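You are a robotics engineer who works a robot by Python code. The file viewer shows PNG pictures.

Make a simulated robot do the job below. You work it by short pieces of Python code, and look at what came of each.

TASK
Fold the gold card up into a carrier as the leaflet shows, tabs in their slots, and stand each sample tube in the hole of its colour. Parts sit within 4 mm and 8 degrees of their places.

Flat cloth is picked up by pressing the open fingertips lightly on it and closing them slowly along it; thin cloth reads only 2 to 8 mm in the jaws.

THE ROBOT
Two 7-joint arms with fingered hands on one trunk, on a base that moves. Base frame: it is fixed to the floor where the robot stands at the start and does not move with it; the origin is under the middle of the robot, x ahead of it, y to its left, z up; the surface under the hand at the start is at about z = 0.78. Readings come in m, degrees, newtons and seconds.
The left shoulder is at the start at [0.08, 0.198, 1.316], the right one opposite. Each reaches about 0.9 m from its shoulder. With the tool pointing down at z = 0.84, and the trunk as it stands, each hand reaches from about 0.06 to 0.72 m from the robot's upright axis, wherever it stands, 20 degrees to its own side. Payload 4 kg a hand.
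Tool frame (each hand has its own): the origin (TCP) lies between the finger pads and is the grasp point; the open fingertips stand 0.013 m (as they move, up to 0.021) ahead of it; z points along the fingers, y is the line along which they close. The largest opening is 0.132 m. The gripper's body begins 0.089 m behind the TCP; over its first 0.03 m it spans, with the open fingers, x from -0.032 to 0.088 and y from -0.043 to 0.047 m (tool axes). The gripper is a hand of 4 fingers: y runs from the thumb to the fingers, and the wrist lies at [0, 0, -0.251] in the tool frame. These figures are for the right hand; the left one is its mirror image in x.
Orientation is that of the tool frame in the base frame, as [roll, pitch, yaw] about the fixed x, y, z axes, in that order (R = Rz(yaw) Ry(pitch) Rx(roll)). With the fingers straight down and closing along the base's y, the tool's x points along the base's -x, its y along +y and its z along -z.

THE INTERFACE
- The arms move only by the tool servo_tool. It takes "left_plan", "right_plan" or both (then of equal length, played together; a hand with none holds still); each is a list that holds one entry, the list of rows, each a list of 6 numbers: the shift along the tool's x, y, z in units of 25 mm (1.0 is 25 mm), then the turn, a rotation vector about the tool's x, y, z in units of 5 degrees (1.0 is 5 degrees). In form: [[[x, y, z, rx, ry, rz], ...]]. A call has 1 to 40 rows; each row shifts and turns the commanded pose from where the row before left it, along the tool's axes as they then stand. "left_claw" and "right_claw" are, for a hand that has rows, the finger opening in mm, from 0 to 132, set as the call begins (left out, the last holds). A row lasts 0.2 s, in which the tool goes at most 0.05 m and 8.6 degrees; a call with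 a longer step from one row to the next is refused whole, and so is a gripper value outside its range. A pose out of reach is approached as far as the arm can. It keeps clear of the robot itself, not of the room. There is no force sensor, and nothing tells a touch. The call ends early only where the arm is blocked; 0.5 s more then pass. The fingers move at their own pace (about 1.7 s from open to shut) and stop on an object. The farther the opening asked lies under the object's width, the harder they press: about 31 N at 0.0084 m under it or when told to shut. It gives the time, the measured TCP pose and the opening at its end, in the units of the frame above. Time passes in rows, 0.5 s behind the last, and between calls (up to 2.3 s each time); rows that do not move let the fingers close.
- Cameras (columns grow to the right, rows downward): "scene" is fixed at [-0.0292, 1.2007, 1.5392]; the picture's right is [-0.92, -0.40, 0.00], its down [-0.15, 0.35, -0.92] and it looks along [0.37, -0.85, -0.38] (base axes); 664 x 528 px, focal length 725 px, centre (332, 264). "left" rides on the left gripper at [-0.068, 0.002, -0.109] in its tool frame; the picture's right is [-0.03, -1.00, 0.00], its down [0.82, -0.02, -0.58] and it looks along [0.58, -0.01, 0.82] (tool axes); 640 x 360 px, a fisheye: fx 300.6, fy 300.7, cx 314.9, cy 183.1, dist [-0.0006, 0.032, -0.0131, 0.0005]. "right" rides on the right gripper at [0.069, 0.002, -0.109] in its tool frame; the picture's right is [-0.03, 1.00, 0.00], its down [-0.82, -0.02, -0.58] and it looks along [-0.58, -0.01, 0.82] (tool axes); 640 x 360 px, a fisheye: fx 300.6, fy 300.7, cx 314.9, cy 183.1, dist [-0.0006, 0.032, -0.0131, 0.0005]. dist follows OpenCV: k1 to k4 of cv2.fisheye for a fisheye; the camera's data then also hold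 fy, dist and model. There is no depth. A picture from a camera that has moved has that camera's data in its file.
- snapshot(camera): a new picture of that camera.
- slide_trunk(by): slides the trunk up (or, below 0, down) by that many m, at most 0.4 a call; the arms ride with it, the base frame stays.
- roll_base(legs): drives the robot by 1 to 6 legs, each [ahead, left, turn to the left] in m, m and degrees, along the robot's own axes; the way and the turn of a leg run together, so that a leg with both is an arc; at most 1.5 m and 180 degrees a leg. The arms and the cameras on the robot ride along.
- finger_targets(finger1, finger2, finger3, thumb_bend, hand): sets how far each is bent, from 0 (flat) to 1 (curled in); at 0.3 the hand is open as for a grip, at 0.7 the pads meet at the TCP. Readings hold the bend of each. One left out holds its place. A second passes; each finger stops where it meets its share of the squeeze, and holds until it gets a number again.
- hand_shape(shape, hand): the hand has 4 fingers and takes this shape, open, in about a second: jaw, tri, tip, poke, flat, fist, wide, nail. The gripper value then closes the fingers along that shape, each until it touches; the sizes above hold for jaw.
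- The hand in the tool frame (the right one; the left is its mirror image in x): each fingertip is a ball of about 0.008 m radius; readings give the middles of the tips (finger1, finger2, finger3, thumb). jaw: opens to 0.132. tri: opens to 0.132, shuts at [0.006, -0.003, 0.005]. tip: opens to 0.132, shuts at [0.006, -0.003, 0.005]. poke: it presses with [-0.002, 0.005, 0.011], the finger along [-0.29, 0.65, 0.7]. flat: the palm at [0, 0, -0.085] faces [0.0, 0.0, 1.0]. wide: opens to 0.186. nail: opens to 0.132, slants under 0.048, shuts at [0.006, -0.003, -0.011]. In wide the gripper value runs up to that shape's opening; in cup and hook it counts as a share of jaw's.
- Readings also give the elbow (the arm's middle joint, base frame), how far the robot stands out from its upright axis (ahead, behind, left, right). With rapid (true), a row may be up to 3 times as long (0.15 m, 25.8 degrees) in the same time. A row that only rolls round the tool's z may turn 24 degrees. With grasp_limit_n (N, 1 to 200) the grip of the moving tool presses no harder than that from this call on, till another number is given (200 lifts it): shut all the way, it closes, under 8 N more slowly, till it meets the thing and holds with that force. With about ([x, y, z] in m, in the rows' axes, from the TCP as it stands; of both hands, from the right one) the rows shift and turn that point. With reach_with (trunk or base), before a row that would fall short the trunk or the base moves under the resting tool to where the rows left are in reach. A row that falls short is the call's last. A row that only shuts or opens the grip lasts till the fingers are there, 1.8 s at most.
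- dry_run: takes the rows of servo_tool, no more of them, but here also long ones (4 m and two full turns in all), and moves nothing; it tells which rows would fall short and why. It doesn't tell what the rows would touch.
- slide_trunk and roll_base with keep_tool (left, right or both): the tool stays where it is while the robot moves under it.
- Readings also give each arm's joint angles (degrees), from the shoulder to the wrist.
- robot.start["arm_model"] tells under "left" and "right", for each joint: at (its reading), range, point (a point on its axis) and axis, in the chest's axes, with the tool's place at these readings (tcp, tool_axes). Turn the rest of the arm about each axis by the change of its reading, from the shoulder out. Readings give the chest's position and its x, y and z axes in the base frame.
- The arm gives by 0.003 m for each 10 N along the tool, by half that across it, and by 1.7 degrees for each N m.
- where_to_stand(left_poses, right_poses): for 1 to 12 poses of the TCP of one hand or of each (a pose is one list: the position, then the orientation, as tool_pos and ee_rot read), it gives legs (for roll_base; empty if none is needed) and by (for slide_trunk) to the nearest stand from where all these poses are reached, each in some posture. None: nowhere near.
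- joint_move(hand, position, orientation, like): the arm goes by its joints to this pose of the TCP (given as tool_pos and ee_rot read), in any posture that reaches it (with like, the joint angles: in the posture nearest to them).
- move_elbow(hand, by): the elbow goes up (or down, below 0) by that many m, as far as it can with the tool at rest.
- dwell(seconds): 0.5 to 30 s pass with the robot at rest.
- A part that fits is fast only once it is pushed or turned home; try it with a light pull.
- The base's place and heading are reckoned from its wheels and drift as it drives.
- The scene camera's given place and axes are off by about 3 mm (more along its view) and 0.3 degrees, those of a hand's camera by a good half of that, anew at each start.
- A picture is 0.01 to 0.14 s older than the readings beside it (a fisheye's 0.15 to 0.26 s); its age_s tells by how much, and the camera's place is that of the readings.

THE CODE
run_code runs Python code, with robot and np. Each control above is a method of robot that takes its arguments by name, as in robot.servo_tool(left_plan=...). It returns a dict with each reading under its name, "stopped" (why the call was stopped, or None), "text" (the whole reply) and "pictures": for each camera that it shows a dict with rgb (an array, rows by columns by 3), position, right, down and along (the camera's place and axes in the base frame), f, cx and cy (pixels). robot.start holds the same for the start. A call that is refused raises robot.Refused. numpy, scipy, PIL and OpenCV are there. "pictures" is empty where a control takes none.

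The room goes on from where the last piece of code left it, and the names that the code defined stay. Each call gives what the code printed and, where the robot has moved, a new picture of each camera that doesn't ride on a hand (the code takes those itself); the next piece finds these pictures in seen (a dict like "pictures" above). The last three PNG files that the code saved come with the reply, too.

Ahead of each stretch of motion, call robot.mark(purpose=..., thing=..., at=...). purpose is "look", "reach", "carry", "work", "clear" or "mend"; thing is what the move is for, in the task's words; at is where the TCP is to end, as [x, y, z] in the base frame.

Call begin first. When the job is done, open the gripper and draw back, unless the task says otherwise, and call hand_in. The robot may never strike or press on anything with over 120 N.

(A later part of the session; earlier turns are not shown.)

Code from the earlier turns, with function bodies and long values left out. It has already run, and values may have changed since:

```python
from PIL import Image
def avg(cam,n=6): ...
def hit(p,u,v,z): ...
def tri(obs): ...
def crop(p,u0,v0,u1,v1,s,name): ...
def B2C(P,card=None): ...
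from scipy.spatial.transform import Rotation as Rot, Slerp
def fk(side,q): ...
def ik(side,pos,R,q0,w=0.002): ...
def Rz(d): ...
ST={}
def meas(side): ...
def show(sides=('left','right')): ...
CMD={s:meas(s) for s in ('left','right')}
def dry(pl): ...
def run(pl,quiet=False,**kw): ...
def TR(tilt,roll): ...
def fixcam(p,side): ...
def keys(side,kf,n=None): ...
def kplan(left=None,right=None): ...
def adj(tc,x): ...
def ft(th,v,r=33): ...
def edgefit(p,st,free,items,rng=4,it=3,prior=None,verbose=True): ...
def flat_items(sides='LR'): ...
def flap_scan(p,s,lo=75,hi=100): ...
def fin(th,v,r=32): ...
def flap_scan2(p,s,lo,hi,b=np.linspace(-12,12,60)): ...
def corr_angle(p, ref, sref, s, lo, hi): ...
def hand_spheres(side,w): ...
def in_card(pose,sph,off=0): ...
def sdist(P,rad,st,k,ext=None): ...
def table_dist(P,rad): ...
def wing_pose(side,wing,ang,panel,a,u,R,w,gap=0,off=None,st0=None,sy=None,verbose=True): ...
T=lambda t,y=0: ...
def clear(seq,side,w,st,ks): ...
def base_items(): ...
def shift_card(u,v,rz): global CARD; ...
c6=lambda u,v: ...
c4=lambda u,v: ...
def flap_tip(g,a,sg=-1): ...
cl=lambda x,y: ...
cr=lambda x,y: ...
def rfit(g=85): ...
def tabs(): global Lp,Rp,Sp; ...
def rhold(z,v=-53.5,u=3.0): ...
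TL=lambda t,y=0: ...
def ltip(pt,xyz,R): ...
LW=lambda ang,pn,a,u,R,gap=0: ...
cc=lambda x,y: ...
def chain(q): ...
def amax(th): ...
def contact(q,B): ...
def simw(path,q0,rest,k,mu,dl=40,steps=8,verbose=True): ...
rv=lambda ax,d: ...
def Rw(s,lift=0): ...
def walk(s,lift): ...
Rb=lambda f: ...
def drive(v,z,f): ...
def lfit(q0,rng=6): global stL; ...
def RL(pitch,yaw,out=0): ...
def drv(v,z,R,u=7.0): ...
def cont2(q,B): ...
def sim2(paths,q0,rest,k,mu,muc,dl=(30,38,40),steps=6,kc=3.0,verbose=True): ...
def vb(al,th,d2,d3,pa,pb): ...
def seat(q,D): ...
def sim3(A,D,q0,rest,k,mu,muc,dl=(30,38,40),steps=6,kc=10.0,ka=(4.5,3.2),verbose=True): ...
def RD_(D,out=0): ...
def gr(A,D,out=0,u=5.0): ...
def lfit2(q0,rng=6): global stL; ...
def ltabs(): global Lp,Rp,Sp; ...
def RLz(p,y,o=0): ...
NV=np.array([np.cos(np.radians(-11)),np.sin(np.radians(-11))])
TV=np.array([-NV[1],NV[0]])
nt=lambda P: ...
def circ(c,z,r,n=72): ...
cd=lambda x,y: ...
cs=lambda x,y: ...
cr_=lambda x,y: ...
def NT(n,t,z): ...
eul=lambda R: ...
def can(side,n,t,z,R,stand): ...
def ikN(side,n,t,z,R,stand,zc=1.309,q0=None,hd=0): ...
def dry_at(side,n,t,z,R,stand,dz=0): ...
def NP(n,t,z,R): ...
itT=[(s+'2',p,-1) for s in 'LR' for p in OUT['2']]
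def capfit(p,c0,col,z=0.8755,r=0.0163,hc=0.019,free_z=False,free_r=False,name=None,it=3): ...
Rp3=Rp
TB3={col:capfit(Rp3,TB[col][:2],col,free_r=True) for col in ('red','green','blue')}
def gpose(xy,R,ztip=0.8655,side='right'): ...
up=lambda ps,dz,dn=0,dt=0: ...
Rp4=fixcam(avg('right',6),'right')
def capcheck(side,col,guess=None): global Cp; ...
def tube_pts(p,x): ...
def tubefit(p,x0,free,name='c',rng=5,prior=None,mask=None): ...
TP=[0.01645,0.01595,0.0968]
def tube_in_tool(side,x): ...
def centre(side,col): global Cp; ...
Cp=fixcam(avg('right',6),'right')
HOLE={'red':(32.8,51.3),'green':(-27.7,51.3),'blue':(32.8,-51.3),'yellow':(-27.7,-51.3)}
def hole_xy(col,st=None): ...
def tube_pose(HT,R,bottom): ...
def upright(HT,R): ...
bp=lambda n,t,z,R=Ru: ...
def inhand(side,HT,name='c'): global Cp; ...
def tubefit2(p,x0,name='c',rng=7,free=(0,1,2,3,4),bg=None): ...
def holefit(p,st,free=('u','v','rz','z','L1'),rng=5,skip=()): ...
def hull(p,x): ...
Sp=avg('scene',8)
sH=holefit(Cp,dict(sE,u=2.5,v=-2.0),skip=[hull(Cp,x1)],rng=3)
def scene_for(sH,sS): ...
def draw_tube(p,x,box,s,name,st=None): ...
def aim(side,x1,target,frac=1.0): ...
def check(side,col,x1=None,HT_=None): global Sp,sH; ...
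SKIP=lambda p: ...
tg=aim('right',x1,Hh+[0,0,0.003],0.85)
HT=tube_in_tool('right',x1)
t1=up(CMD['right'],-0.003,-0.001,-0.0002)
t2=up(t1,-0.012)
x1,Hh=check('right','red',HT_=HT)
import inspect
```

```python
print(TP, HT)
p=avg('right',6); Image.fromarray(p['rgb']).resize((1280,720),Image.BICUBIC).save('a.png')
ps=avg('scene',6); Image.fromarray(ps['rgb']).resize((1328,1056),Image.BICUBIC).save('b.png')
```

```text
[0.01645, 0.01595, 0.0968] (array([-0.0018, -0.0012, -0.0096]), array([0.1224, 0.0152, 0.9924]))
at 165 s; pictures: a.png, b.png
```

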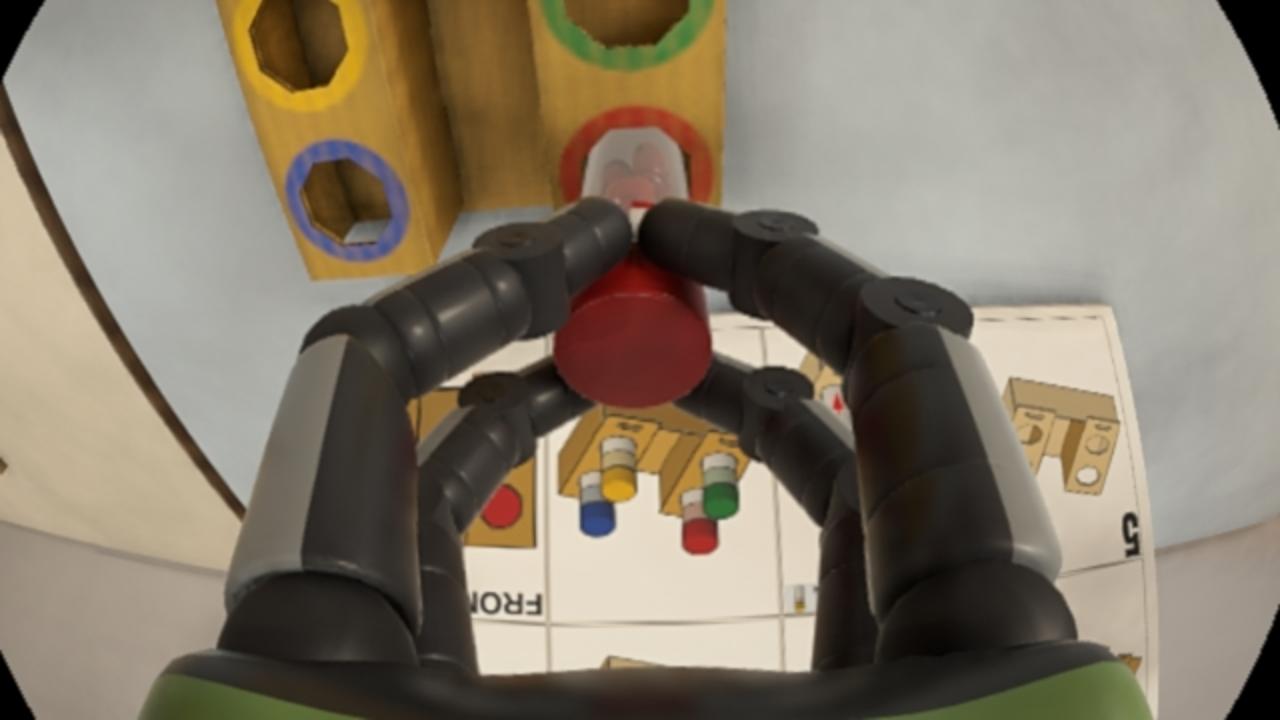

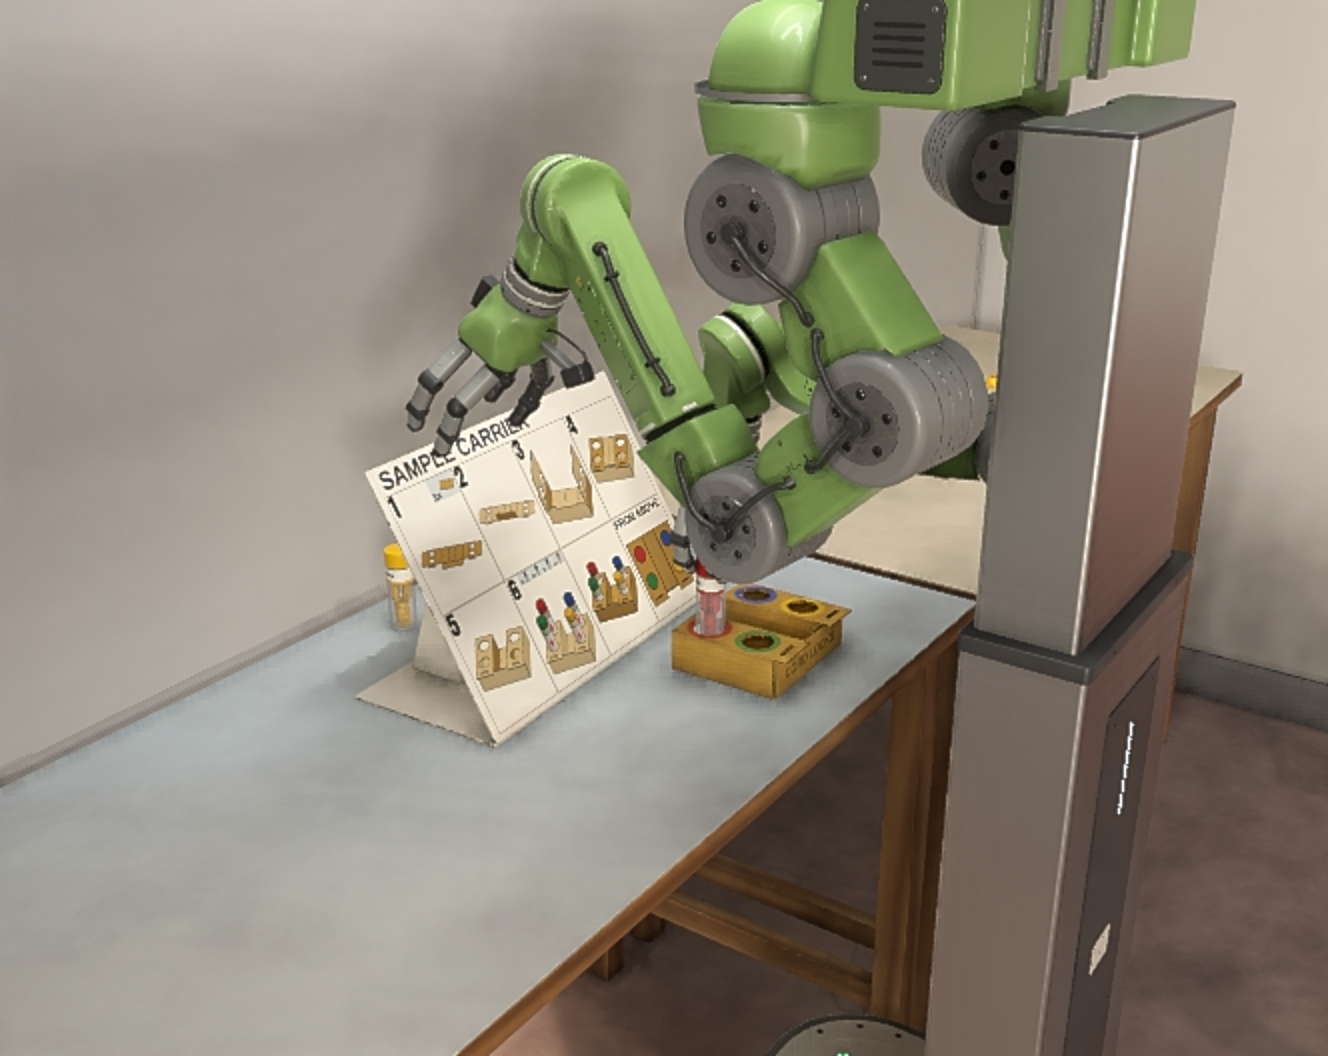

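```python
tg=up(CMD['right'],-0.034)
robot.mark(purpose='carry',thing='red sample tube',at=[float(v) for v in tg[0]])
pl=kplan(right=[(4,up(CMD['right'],-0.028)),(7,tg)])
r=run(pl)
p=avg('right',6); Image.fromarray(p['rgb']).resize((1280,720),Image.BICUBIC).save('a.png')
ps=avg('scene',6); crop(ps,310,250,440,360,9,'b')
```

```text
t 166.4 stopped None robot [0.2097, -0.0253, -11.3] chest [0.2108, -0.0267, 1.336]
right card mm [33.1 51.2 92.2] rot [-179.1, 8.0, 169.1] w 0.0109 q [-39.2, -35.6, 37.0, 112.3, 121.5, 138.0, 74.2]
    tips [[16.0, 59.3, 86.8], [51.8, 63.3, 90.0], [50.8, 35.8, 89.5], [14.8, 42.8, 86.7]]
right meas-cmd mm [2.3 0.9 1. ] deg [ 0.1 -0.4 -0. ]
at 166 s; pictures: scene, a.png, b.png
```

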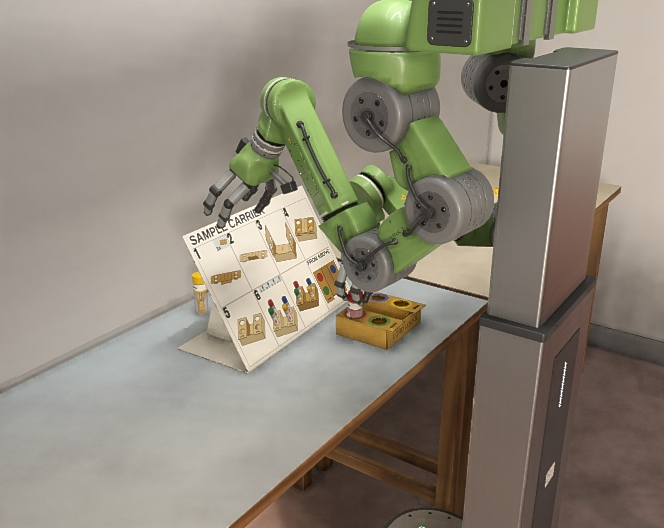

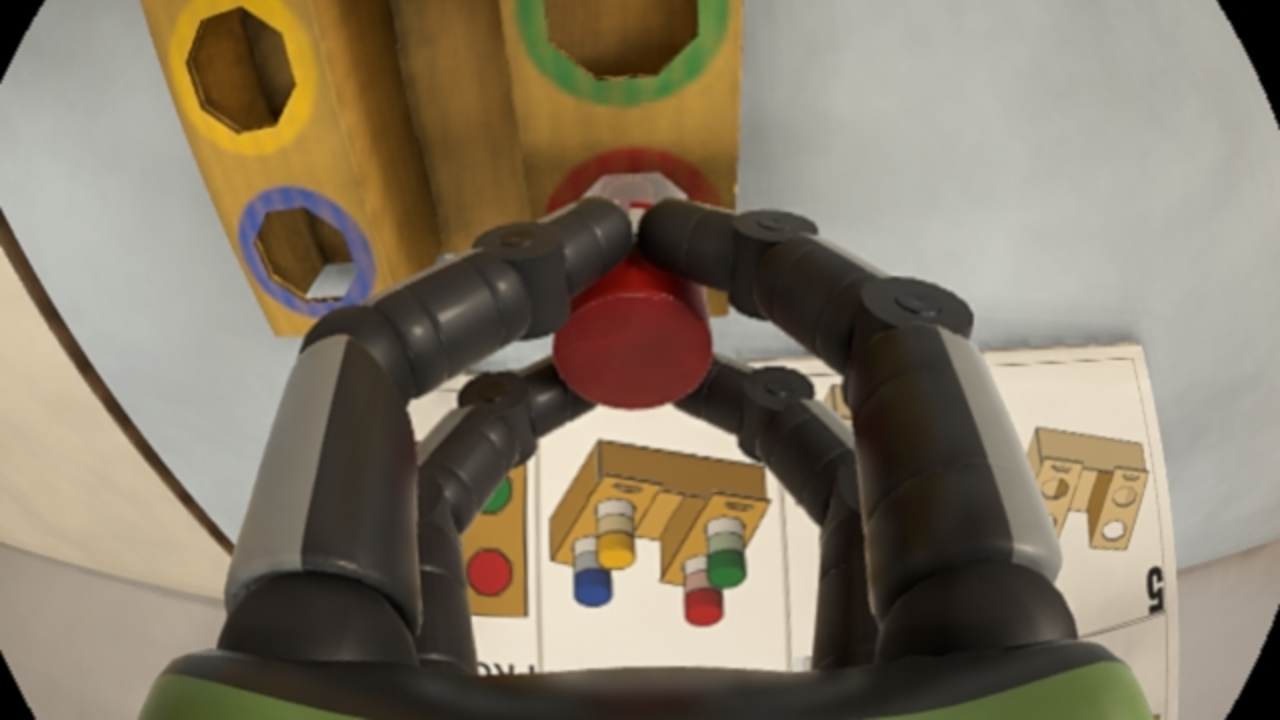

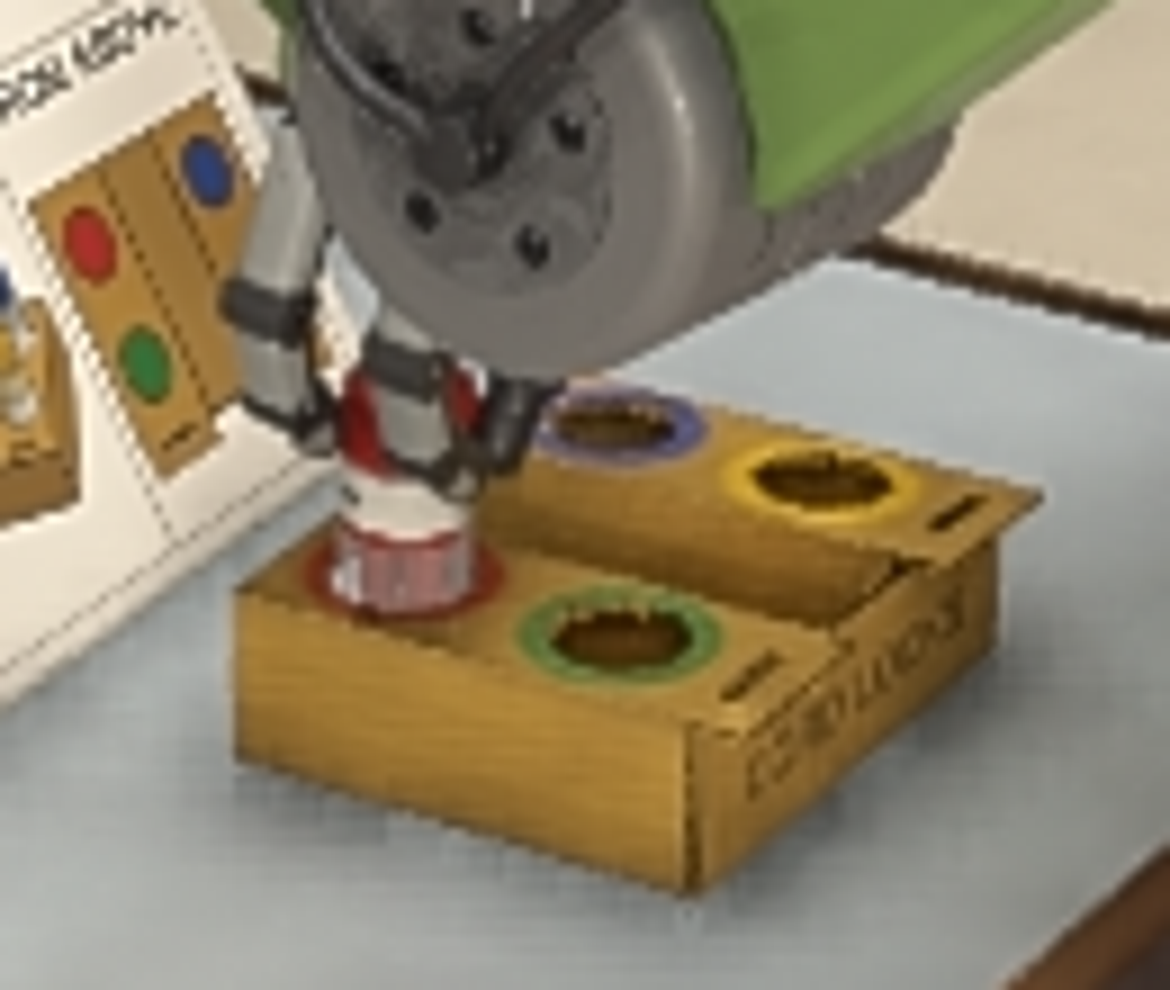

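```python
Lp=fixcam(avg('left',6),'left'); Image.fromarray(Lp['rgb']).resize((1280,720),Image.BICUBIC).save('a.png')
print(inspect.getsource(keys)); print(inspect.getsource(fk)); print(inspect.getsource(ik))
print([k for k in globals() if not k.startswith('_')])
print({k:v for k,v in ST.items()})
```

```text
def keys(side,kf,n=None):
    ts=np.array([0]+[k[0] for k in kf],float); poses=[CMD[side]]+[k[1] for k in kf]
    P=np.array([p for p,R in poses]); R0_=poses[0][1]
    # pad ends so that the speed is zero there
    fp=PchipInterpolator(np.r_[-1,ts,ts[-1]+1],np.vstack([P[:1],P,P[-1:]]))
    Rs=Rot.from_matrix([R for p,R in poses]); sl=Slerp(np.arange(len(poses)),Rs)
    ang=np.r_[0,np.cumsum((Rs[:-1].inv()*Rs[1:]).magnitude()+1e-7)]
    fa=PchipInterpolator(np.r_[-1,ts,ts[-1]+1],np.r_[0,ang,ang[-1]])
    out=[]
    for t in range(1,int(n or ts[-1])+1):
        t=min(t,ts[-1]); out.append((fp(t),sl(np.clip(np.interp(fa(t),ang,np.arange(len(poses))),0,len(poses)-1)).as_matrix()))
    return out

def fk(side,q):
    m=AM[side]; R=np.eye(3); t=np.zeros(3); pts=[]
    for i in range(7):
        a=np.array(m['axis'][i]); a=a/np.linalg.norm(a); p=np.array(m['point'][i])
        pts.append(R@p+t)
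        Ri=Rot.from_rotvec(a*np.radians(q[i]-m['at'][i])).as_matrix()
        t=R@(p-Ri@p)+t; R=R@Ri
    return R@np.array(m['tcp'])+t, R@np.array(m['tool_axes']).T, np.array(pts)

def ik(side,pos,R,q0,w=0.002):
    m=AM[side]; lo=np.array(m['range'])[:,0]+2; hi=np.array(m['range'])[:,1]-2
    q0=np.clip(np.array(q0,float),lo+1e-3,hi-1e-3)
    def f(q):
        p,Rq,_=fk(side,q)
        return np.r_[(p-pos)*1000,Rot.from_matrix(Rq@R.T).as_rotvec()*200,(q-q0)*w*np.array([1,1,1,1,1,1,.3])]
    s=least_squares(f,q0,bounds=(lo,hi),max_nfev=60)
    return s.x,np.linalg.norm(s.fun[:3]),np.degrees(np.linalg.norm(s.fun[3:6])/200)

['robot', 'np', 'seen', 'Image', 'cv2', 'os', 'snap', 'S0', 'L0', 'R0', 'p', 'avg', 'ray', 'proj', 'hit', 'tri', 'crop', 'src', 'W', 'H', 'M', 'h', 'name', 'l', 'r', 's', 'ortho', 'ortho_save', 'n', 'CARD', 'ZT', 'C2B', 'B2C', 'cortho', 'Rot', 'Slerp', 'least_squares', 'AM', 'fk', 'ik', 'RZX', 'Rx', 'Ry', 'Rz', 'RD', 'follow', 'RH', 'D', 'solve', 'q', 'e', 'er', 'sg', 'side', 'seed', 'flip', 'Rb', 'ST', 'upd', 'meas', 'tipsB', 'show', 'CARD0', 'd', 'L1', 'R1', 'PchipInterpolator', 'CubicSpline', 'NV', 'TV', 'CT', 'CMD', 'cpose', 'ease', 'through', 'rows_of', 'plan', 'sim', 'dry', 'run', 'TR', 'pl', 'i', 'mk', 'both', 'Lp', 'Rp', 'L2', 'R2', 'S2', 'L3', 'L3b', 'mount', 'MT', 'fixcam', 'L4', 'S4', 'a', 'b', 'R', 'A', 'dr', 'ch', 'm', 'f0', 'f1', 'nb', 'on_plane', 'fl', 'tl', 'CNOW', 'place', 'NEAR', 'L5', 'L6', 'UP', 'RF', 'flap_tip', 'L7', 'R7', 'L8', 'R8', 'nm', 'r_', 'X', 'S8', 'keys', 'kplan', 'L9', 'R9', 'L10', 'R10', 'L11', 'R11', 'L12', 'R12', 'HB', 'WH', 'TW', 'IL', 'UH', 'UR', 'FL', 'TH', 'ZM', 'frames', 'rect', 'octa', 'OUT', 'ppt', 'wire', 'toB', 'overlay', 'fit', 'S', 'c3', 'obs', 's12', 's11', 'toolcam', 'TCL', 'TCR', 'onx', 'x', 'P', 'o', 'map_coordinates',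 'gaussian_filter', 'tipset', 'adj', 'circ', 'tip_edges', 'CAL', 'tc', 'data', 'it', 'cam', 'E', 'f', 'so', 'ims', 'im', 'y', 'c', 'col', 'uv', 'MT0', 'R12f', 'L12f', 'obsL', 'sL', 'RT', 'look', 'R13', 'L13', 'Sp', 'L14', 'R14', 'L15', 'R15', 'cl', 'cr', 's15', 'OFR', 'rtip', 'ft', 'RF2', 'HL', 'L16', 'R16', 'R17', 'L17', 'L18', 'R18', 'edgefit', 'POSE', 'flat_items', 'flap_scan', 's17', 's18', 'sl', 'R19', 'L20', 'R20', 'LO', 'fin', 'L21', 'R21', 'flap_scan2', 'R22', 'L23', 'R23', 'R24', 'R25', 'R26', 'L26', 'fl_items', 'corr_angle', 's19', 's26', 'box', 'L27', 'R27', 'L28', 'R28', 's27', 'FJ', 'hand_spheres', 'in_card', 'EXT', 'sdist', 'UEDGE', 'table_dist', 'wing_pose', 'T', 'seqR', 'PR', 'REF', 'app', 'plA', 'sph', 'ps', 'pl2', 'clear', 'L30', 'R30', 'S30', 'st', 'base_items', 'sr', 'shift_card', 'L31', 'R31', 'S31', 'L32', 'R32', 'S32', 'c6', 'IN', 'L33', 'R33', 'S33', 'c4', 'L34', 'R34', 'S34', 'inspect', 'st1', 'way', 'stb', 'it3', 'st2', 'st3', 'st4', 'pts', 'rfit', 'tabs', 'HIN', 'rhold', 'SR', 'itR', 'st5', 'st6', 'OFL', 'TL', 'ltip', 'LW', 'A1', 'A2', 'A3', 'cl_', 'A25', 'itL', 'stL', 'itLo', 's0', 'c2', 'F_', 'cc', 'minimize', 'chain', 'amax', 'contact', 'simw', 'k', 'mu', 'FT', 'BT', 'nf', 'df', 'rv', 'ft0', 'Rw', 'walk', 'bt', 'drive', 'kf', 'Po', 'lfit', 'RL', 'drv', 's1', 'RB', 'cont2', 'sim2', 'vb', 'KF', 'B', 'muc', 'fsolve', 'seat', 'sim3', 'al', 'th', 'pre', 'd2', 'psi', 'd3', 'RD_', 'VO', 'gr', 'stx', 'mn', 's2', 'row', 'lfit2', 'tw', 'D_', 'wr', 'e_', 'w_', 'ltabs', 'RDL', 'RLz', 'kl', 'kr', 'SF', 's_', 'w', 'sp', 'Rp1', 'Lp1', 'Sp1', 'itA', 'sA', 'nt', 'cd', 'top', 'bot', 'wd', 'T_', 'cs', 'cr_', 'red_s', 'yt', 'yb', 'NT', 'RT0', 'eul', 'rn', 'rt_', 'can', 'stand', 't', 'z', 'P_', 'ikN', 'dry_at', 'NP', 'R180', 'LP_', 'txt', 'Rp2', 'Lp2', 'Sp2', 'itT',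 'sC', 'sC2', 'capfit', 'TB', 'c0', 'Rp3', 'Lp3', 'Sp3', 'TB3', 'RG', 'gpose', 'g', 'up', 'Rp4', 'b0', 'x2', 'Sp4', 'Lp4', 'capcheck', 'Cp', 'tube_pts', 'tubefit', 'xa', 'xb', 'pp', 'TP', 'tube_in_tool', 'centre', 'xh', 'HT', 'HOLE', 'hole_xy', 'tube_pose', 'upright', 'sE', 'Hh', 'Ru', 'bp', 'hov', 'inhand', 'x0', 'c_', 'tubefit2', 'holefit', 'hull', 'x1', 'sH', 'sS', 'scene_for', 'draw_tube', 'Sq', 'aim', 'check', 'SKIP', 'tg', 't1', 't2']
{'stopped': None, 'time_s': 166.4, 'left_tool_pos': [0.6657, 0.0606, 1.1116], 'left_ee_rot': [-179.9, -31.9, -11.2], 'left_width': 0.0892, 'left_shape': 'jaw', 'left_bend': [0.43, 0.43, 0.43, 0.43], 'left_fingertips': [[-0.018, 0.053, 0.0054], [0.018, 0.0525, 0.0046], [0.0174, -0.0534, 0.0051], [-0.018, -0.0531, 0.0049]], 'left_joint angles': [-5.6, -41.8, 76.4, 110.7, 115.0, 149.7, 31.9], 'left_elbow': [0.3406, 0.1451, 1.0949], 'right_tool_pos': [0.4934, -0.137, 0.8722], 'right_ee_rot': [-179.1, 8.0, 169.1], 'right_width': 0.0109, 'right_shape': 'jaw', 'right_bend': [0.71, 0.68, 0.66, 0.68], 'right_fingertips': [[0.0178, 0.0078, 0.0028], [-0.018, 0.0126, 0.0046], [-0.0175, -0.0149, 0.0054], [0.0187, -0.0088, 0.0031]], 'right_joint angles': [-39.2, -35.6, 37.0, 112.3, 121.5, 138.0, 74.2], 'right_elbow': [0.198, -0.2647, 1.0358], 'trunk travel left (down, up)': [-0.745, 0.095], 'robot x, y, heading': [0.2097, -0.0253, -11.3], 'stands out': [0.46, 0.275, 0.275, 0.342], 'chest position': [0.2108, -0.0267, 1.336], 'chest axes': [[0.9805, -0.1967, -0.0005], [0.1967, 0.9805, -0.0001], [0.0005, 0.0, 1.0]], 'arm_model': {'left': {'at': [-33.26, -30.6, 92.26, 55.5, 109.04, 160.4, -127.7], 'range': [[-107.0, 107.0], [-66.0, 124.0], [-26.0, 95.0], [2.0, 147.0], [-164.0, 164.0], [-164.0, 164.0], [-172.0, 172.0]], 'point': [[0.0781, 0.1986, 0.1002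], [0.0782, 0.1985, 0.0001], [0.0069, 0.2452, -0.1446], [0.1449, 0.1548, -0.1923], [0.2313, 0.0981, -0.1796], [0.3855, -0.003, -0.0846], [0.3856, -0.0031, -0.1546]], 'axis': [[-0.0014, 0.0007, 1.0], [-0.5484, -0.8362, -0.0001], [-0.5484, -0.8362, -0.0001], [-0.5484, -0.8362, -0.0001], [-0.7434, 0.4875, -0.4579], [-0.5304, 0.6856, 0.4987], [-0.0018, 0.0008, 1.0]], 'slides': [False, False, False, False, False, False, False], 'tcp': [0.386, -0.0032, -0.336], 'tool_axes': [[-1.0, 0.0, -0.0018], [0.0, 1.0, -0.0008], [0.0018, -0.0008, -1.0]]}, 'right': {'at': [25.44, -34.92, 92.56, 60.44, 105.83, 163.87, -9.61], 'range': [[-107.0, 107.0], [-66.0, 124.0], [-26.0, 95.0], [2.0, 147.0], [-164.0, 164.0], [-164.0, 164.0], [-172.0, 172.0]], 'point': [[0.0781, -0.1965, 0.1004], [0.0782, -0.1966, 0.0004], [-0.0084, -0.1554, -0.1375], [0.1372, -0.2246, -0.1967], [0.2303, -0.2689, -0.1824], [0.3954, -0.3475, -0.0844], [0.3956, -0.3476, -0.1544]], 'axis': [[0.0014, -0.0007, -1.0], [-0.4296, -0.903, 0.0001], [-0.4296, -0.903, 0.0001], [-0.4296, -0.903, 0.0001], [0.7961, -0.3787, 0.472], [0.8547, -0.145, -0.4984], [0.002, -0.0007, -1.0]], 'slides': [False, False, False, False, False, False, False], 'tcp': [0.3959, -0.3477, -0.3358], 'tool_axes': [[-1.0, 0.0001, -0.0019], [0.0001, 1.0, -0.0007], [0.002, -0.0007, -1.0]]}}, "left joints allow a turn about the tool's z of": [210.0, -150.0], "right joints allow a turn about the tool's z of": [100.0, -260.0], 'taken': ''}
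at 166 s; pictures: a.png
```

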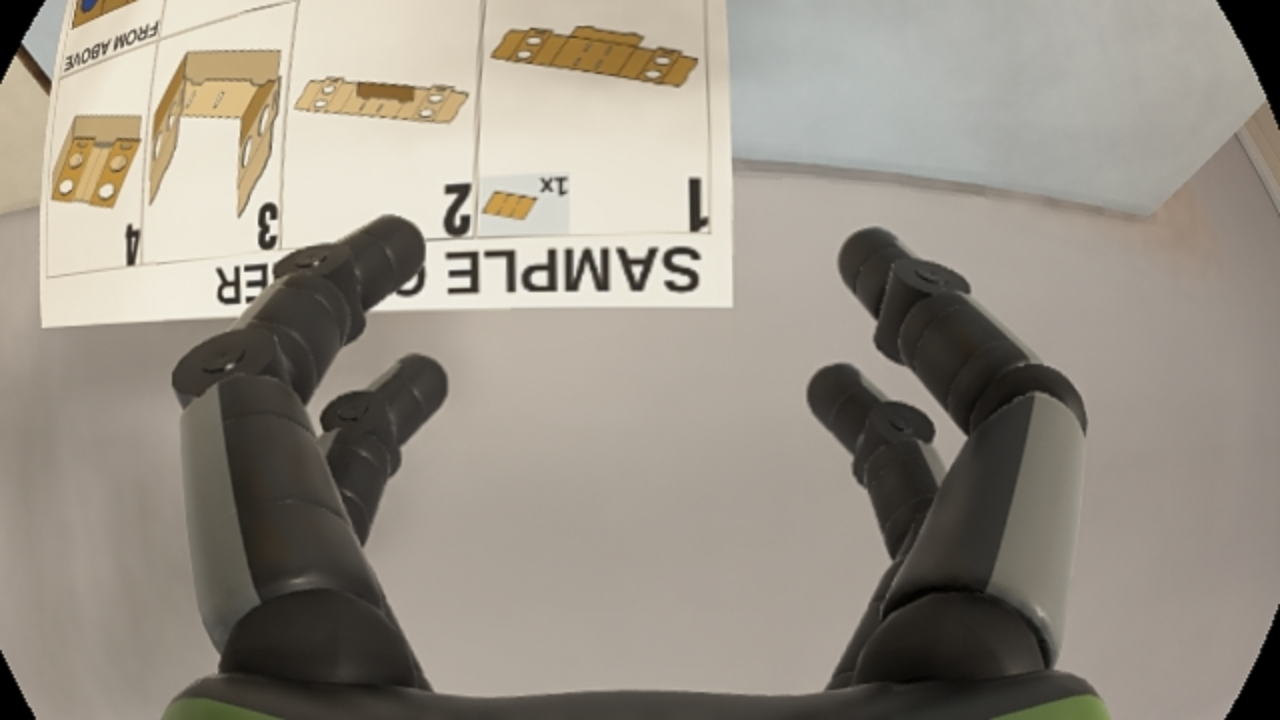

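```python
Sp=avg('scene',8); crop(Sp,270,160,340,230,12,'b')
for o in ([(Lp,366.3,152.8),(Sp,182,235)],[(Lp,20.5,163.3),(Sp,304.5,185)]):
    X,e=tri(o); print(nt(X),X[2],e)
Rp=fixcam(avg('right',6),'right')
print('foot left', nt(hit(Rp,1141/2,345/2,0.781)), nt(hit(Sp,247.5,372,0.781)))
print(TB3 if 'TB3' in globals() else None)
Image.fromarray(Rp3['rgb']).resize((1280,720),Image.BICUBIC).save('a.png')
Image.fromarray(Rp4['rgb']).resize((1280,720),Image.BICUBIC).save('c.png')
print(nt(Rp3['position']),Rp3['position'][2],nt(Rp4['position']),Rp4['position'][2])
```

```text
[0.7532 0.2327] 1.042468468153931 [0.0014899492042916864, 0.0014899492042917347]
[ 0.7121 -0.1135] 1.0706505092197602 [0.002258913932292992, 0.002258913932292963]
foot left [0.5977 0.2314] [0.6021 0.2292]
{'red': array([ 0.5409, -0.4071,  0.8755,  0.016 ,  0.017 ]), 'green': array([ 0.8006, -0.4064,  0.8755,  0.0146,  0.017 ]), 'blue': array([ 0.8057, -0.343 ,  0.8755,  0.0147,  0.0178])}
[ 0.4887 -0.2969] 1.0389529204899783 [ 0.5292 -0.2961] 0.9727275915079415
at 166 s; pictures: b.png, a.png, c.png
```

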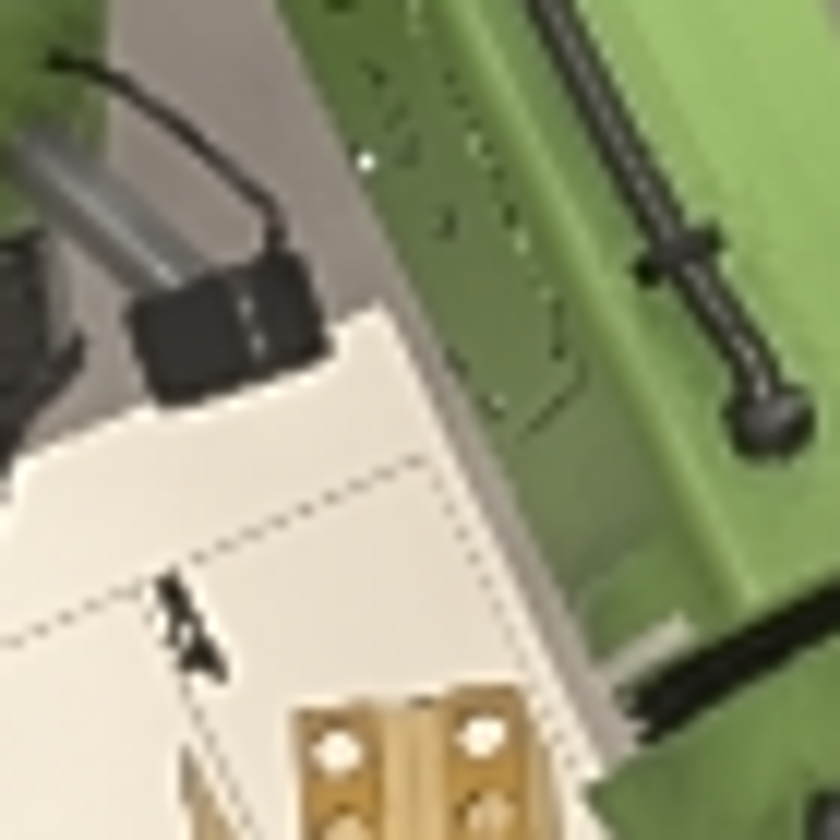

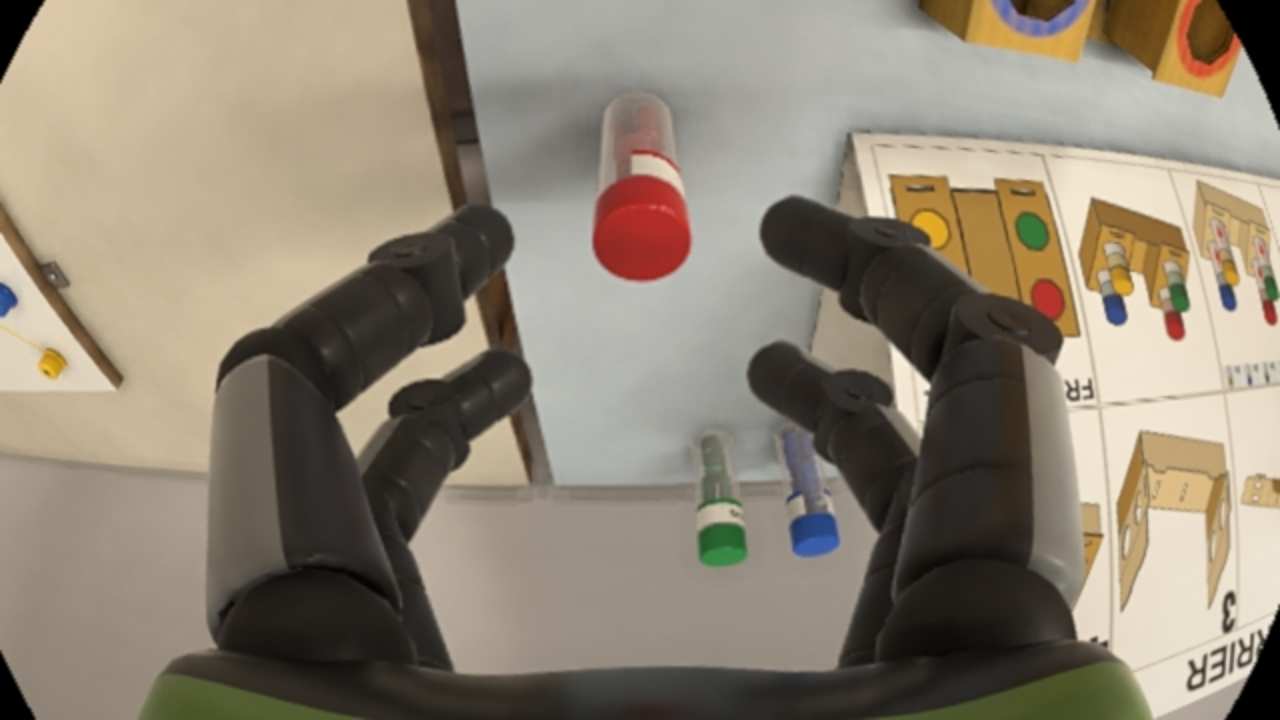

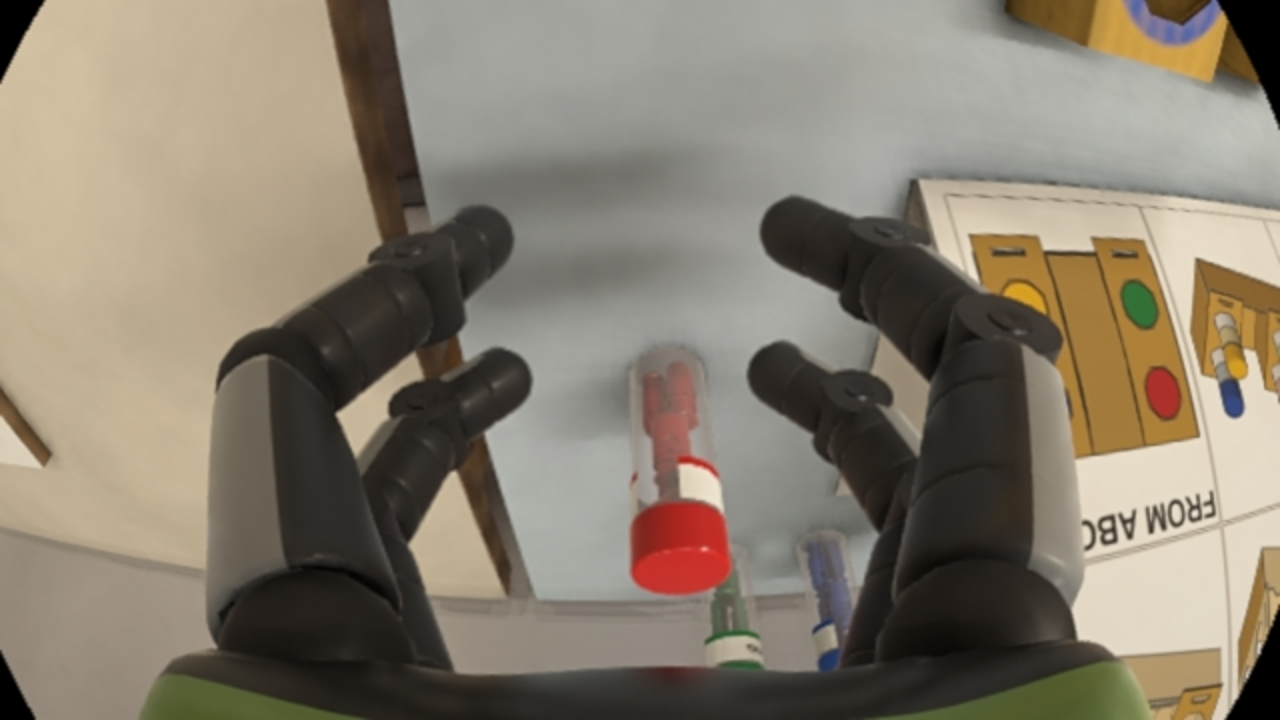

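```python
print(nt(hit(Lp,20.3,163.3,1.0425)),nt(hit(Sp,301.4,184.5,1.0425)))
X,e=tri([(Lp,20.3,163.3),(Sp,301.4,184.5)]); print(nt(X),X[2],e)
print('foot right',nt(hit(Rp3,849/2,132/2,0.782)),nt(hit(Rp4,915/2,179/2,0.782)),'plate corner',nt(hit(Rp4,836/2,495/2,0.781)))
LEAF=np.array([NT(0.612,-0.192,0.781),NT(0.597,0.232,0.781),NT(0.753,0.234,1.045),NT(0.766,-0.186,1.045)])
TUB={'green':NT(0.868,-0.243,0)[:2],'blue':NT(0.862,-0.182,0)[:2],'yellow':NT(0.868,0.083,0)[:2],'red':hole_xy('red',sH)[:2]}
def d_leaf(P):
    a=LEAF[0]; e1=LEAF[1]-a; e2=LEAF[3]-a; M=np.array([e1,e2]).T; ab=np.clip(np.linalg.lstsq(M,(P-a).T,rcond=None)[0],0,1)
    return np.linalg.norm(P-(a+(M@ab).T),axis=1)
def d_tube(P,xy,top=0.881):
    r=np.maximum(np.linalg.norm(P[:,:2]-xy,axis=1)-0.0165,0); return np.hypot(r,np.maximum(P[:,2]-top,0))
def d_box(P):
    c=B2C(P)*1000; d=np.maximum(np.abs(c-np.array([0,0,24]))-np.array([68,80,26]),0); return np.linalg.norm(d,axis=1)/1000
def clearance(side,seq,w,skip=(),held=None,every=1,q0=None):
    sp=hand_spheres(side,w); q=np.array(ST[side+'_joint angles'] if q0 is None else q0); A=Rz(ST['robot x, y, heading'][2]); c=np.array(ST['chest position'])
    for i,(p,R) in enumerate(seq):
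        q,e,er=ik(side,A.T@(p-c),A.T@R,q); J=fk(side,q)[2]@A.T+c
        P=sp[:,:3]/1000@R.T+p; rad=sp[:,3]/1000
        arm=np.array([J[3]+(J[5]-J[3])*t for t in np.linspace(0,1,10)]); ra=np.linspace(0.065,0.05,10)
        o={'leaf':(d_leaf(P)-rad).min(),'arm-leaf':(d_leaf(arm)-ra).min(),'wall':min((0.935-P[:,:2]@NV-rad).min(),(0.935-arm[:,:2]@NV-ra).min()),'box':(d_box(P)-rad).min()}
        for k,xy in TUB.items():
            if k not in skip: o[k]=(d_tube(P,xy)-rad).min()
        if held is not None:
            T_=np.array([p+R@(held[0]+held[1]*s) for s in np.linspace(0.016,0.0968-0.005,8)])
            o['T-leaf']=(d_leaf(T_)-0.0165).min(); foot=(p+R@(held[0]+held[1]*0.0968)); o['foot']=foot[2]-0.78
            o['T-tubes']=min([(d_tube(T_,xy)-0.0165).min() for k,xy in TUB.items() if k not in skip])
        if i%every==0 or i==len(seq)-1: print(i,nt(p),round(p[2],3),{k:int(round(v*1000)) for k,v in o.items() if v<0.08},'elb',nt(J[3]),round(J[3][2],3),np.round(q).astype(int).tolist(),'' if e<1 else 'IK %.0f'%e)
    return q
RG=TR(7,0); print(nt(CMD['right'][0]))
gG=gpose(TUB['green'],RG)
pl=kplan(right=[(3,CMD['right']),(7,up(CMD['right'],0.05)),(13,NP(0.56,-0.25,0.94,TR(7,0))),(18,NP(0.72,-0.275,0.935,TR(7,0))),(24,up(gG,0.045))])
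q=clearance('right',pl['right'],44); dry(pl)
```

```text
[ 0.7696 -0.201 ] [ 0.7763 -0.1901]
[ 0.6733 -0.0515] 1.0918862193387597 [0.0018607164376920286, 0.0018607164376922155]
foot right [ 0.611 -0.195] [ 0.6133 -0.1926] plate corner [ 0.8068 -0.1838]
[ 0.5082 -0.0413]
0 [ 0.5082 -0.0413] 0.871 {'box': 24, 'red': 7} elb [ 0.2437 -0.2194] 1.033 [-39, -36, 37, 112, 122, 138, 74] 
1 [ 0.5082 -0.0413] 0.871 {'box': 24, 'red': 7} elb [ 0.2437 -0.2194] 1.033 [-39, -36, 37, 112, 122, 138, 74] 
2 [ 0.5082 -0.0413] 0.871 {'box': 24, 'red': 7} elb [ 0.2437 -0.2194] 1.033 [-39, -36, 37, 112, 122, 138, 74] 
3 [ 0.5082 -0.0413] 0.878 {'box': 31, 'red': 7} elb [ 0.245  -0.2183] 1.034 [-39, -36, 38, 112, 120, 140, 72] 
4 [ 0.5082 -0.0413] 0.894 {'box': 47, 'red': 10} elb [ 0.248 -0.216] 1.038 [-39, -37, 42, 112, 117, 144, 68] 
5 [ 0.5082 -0.0413] 0.91 {'box': 63, 'red': 20} elb [ 0.2513 -0.2134] 1.044 [-39, -39, 47, 111, 113, 149, 64] 
6 [ 0.5082 -0.0413] 0.921 {'box': 74, 'red': 29} elb [ 0.2532 -0.2118] 1.049 [-39, -41, 50, 111, 110, 152, 62] 
7 [ 0.5111 -0.0546] 0.926 {'box': 79, 'red': 29} elb [ 0.2481 -0.2123] 1.051 [-35, -42, 51, 112, 110, 153, 58] 
8 [ 0.5187 -0.0885] 0.931 {'red': 33} elb [ 0.2357 -0.21  ] 1.053 [-27, -44, 51, 114, 111, 153, 50] 
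9 [ 0.5291 -0.1339] 0.935 {'red': 56} elb [ 0.227  -0.1986] 1.054 [-14, -45, 51, 116, 113, 153, 38] 
10 [ 0.5407 -0.182 ] 0.937 {} elb [ 0.2324 -0.1837] 1.054 [-1, -44, 52, 114, 114, 154, 25] 
11 [ 0.5515 -0.2237] 0.939 {} elb [ 0.2487 -0.176 ] 1.054 [10, -42, 54, 111, 114, 156, 14] 
12 [ 0.56 -0.25] 0.94 {} elb [ 0.2637 -0.1759] 1.054 [15, -39, 55, 107, 114, 157, 8] 
13 [ 0.5766 -0.2634] 0.94 {} elb [ 0.2829 -0.181 ] 1.054 [17, -35, 55, 103, 114, 157, 6] 
14 [ 0.6081 -0.2726] 0.939 {'leaf': 75} elb [ 0.3139 -0.1907] 1.053 [17, -29, 54, 97, 115, 157, 6] 
15 [ 0.6474 -0.2775] 0.938 {'leaf': 54} elb [ 0.3502 -0.2006] 1.055 [16, -20, 52, 90, 116, 155, 9] 
16 [ 0.6871 -0.2783] 0.936 {'leaf': 38} elb [ 0.3855 -0.208 ] 1.059 [14, -11, 48, 84, 119, 152, 13] 
17 [ 0.72  -0.275] 0.935 {'leaf': 27} elb [ 0.4135 -0.2116] 1.065 [13, -3, 44, 79, 121, 148, 17] 
18 [ 0.7497 -0.269 ] 0.933 {'leaf': 21} elb [ 0.438  -0.2128] 1.072 [11, 3, 40, 74, 124, 144, 22] 
19 [ 0.7823 -0.262 ] 0.929 {'leaf': 24, 'green': 59, 'blue': 68} elb [ 0.4643 -0.213 ] 1.081 [9, 11, 35, 69, 128, 139, 28] 
20 [ 0.814 -0.255] 0.924 {'leaf': 26, 'green': 37, 'blue': 45} elb [ 0.49   -0.2123] 1.093 [8, 18, 30, 63, 132, 133, 33] 
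21 [ 0.8412 -0.249 ] 0.92 {'leaf': 36, 'arm-leaf': 72, 'wall': 56, 'green': 28, 'blue': 32} elb [ 0.5122 -0.2112] 1.107 [7, 25, 26, 58, 136, 127, 38] 
22 [ 0.8602 -0.2446] 0.917 {'leaf': 39, 'arm-leaf': 66, 'wall': 37, 'green': 26, 'blue': 26} elb [ 0.5281 -0.2103] 1.118 [6, 30, 22, 53, 138, 123, 41] 
23 [ 0.8674 -0.243 ] 0.915 {'leaf': 40, 'arm-leaf': 64, 'wall': 30, 'green': 24, 'blue': 23} elb [ 0.5342 -0.2099] 1.123 [6, 33, 21, 51, 139, 121, 43] 
24 rows; right hand would fall short: row 12 (row 12: the arm would meet the robot's body; short by 0.012 m and 0.0 degrees; another posture of the arm reaches the last pose; with reach_with the robot looks for a place from which the rows are in reach)
right fingertips at the last pose, as now bent (base frame): [[0.791, -0.392, 0.911], [0.827, -0.394, 0.915], [0.822, -0.422, 0.914], [0.787, -0.408, 0.911]]
at 166 s; pictures: scene
```

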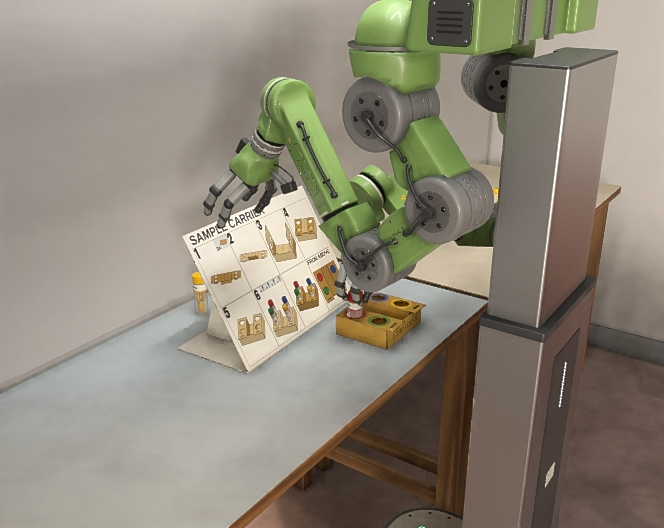

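```python
LEAF=np.array([NT(0.612,-0.195,0.781),NT(0.597,0.232,0.781),NT(0.753,0.234,1.045),NT(0.770,-0.197,1.045)])
robot.mark(purpose='clear',thing='red sample tube',at=[float(v) for v in CMD['right'][0]])
r=run(kplan(right=[(3,CMD['right'])]),right_claw=46)
d,x=centre('right','red')
pl=kplan(right=[(4,up(CMD['right'],0.045)),(9,NP(0.59,-0.17,0.935,TR(7,0))),(13,NP(0.68,-0.275,0.93,TR(7,0))),(16,NP(0.77,-0.285,0.925,TR(7,0))),(21,up(gG,0.045))])
q=clearance('right',pl['right'],46); dry(pl)
```

```text
t 167.7 stopped None robot [0.2097, -0.0253, -11.3] chest [0.211, -0.0267, 1.336]
right card mm [31.5 50.7 91.8] rot [-179.1, 7.9, 169.1] w 0.0468 q [-39.2, -35.5, 36.8, 112.2, 121.7, 137.7, 74.4]
    tips [[14.8, 82.2, 84.1], [50.9, 81.6, 88.0], [48.9, 18.9, 89.8], [13.9, 19.5, 85.7]]
right meas-cmd mm [0.7 0.4 0.6] deg [ 0.1 -0.3 -0. ]
red [ 495.5 -138.   877.5   16.    18. ] nt [ 0.5128 -0.041 ] n 70 med 0.73
top [ 492.4 -138.   882.3] tilt deg [0. 0.] r,L [16.45 15.95 96.8 ] n [24, 11, 10, 3] med 0.33
tube minus tips mm [ 0.1 -0.5] tips under top 15.4
0 [ 0.5082 -0.0413] 0.877 {'box': 30, 'red': 8} elb [ 0.2449 -0.2186] 1.034 [-39, -36, 38, 112, 121, 140, 72] 
1 [ 0.5082 -0.0413] 0.891 {'box': 44, 'red': 9} elb [ 0.2475 -0.2165] 1.038 [-39, -37, 41, 112, 118, 144, 69] 
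2 [ 0.5082 -0.0413] 0.906 {'box': 59, 'red': 17} elb [ 0.2505 -0.2141] 1.043 [-39, -39, 45, 112, 114, 148, 65] 
3 [ 0.5082 -0.0413] 0.916 {'box': 69, 'red': 25} elb [ 0.2524 -0.2126] 1.047 [-39, -40, 48, 111, 111, 151, 63] 
4 [ 0.5137 -0.0505] 0.922 {'box': 75, 'red': 25} elb [ 0.2513 -0.2106] 1.049 [-36, -41, 50, 111, 111, 152, 59] 
5 [ 0.5279 -0.0741] 0.927 {'red': 29} elb [ 0.2494 -0.205 ] 1.05 [-29, -41, 51, 111, 111, 153, 52] 
6 [ 0.5476 -0.1059] 0.931 {'red': 39} elb [ 0.2532 -0.1959] 1.05 [-19, -40, 52, 110, 112, 154, 43] 
7 [ 0.5694 -0.1399] 0.934 {'red': 68} elb [ 0.2657 -0.1873] 1.05 [-10, -38, 53, 107, 113, 155, 33] 
8 [ 0.59 -0.17] 0.935 {'leaf': 70} elb [ 0.2833 -0.1834] 1.05 [-3, -34, 53, 104, 113, 156, 26] 
9 [ 0.6102 -0.1994] 0.934 {'leaf': 53} elb [ 0.3035 -0.1839] 1.05 [3, -30, 53, 100, 114, 155, 21] 
10 [ 0.6325 -0.231 ] 0.933 {'leaf': 34} elb [ 0.3278 -0.1889] 1.05 [8, -25, 52, 95, 115, 155, 16] 
11 [ 0.656  -0.2584] 0.932 {'leaf': 29} elb [ 0.3534 -0.1974] 1.052 [12, -18, 49, 90, 117, 153, 14] 
12 [ 0.68  -0.275] 0.93 {'leaf': 29} elb [ 0.3774 -0.2055] 1.055 [14, -12, 47, 86, 119, 151, 14] 
13 [ 0.7086 -0.2827] 0.928 {'leaf': 26} elb [ 0.4033 -0.2122] 1.06 [14, -5, 43, 81, 122, 148, 16] 
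14 [ 0.7413 -0.2865] 0.927 {'leaf': 30} elb [ 0.4316 -0.2179] 1.067 [13, 3, 39, 76, 125, 144, 20] 
15 [ 0.77  -0.285] 0.925 {'leaf': 31, 'green': 67} elb [ 0.4555 -0.2206] 1.076 [12, 9, 35, 71, 128, 139, 24] 
16 [ 0.7955 -0.2776] 0.923 {'leaf': 35, 'green': 45, 'blue': 66} elb [ 0.4759 -0.2201] 1.085 [11, 15, 32, 66, 131, 135, 29] 
17 [ 0.8216 -0.2669] 0.92 {'leaf': 28, 'arm-leaf': 78, 'wall': 76, 'green': 29, 'blue': 46} elb [ 0.4967 -0.2177] 1.096 [9, 21, 28, 62, 134, 130, 34] 
18 [ 0.8446 -0.2555] 0.918 {'leaf': 33, 'arm-leaf': 69, 'wall': 53, 'green': 25, 'blue': 34} elb [ 0.5154 -0.2142] 1.108 [8, 26, 24, 57, 137, 126, 38] 
19 [ 0.8611 -0.2466] 0.916 {'leaf': 30, 'arm-leaf': 63, 'wall': 36, 'green': 25, 'blue': 26} elb [ 0.529  -0.2112] 1.118 [6, 31, 21, 53, 139, 122, 41] 
20 [ 0.8674 -0.243 ] 0.915 {'leaf': 29, 'arm-leaf': 62, 'wall': 30, 'green': 24, 'blue': 22} elb [ 0.5343 -0.2098] 1.122 [6, 33, 20, 52, 139, 121, 43] 
21 rows; every row is in reach
right fingertips at the last pose, as now bent (base frame): [[0.796, -0.37, 0.909], [0.831, -0.377, 0.913], [0.819, -0.437, 0.913], [0.784, -0.431, 0.909]]
at 168 s; pictures: scene, a.png, c.png
```

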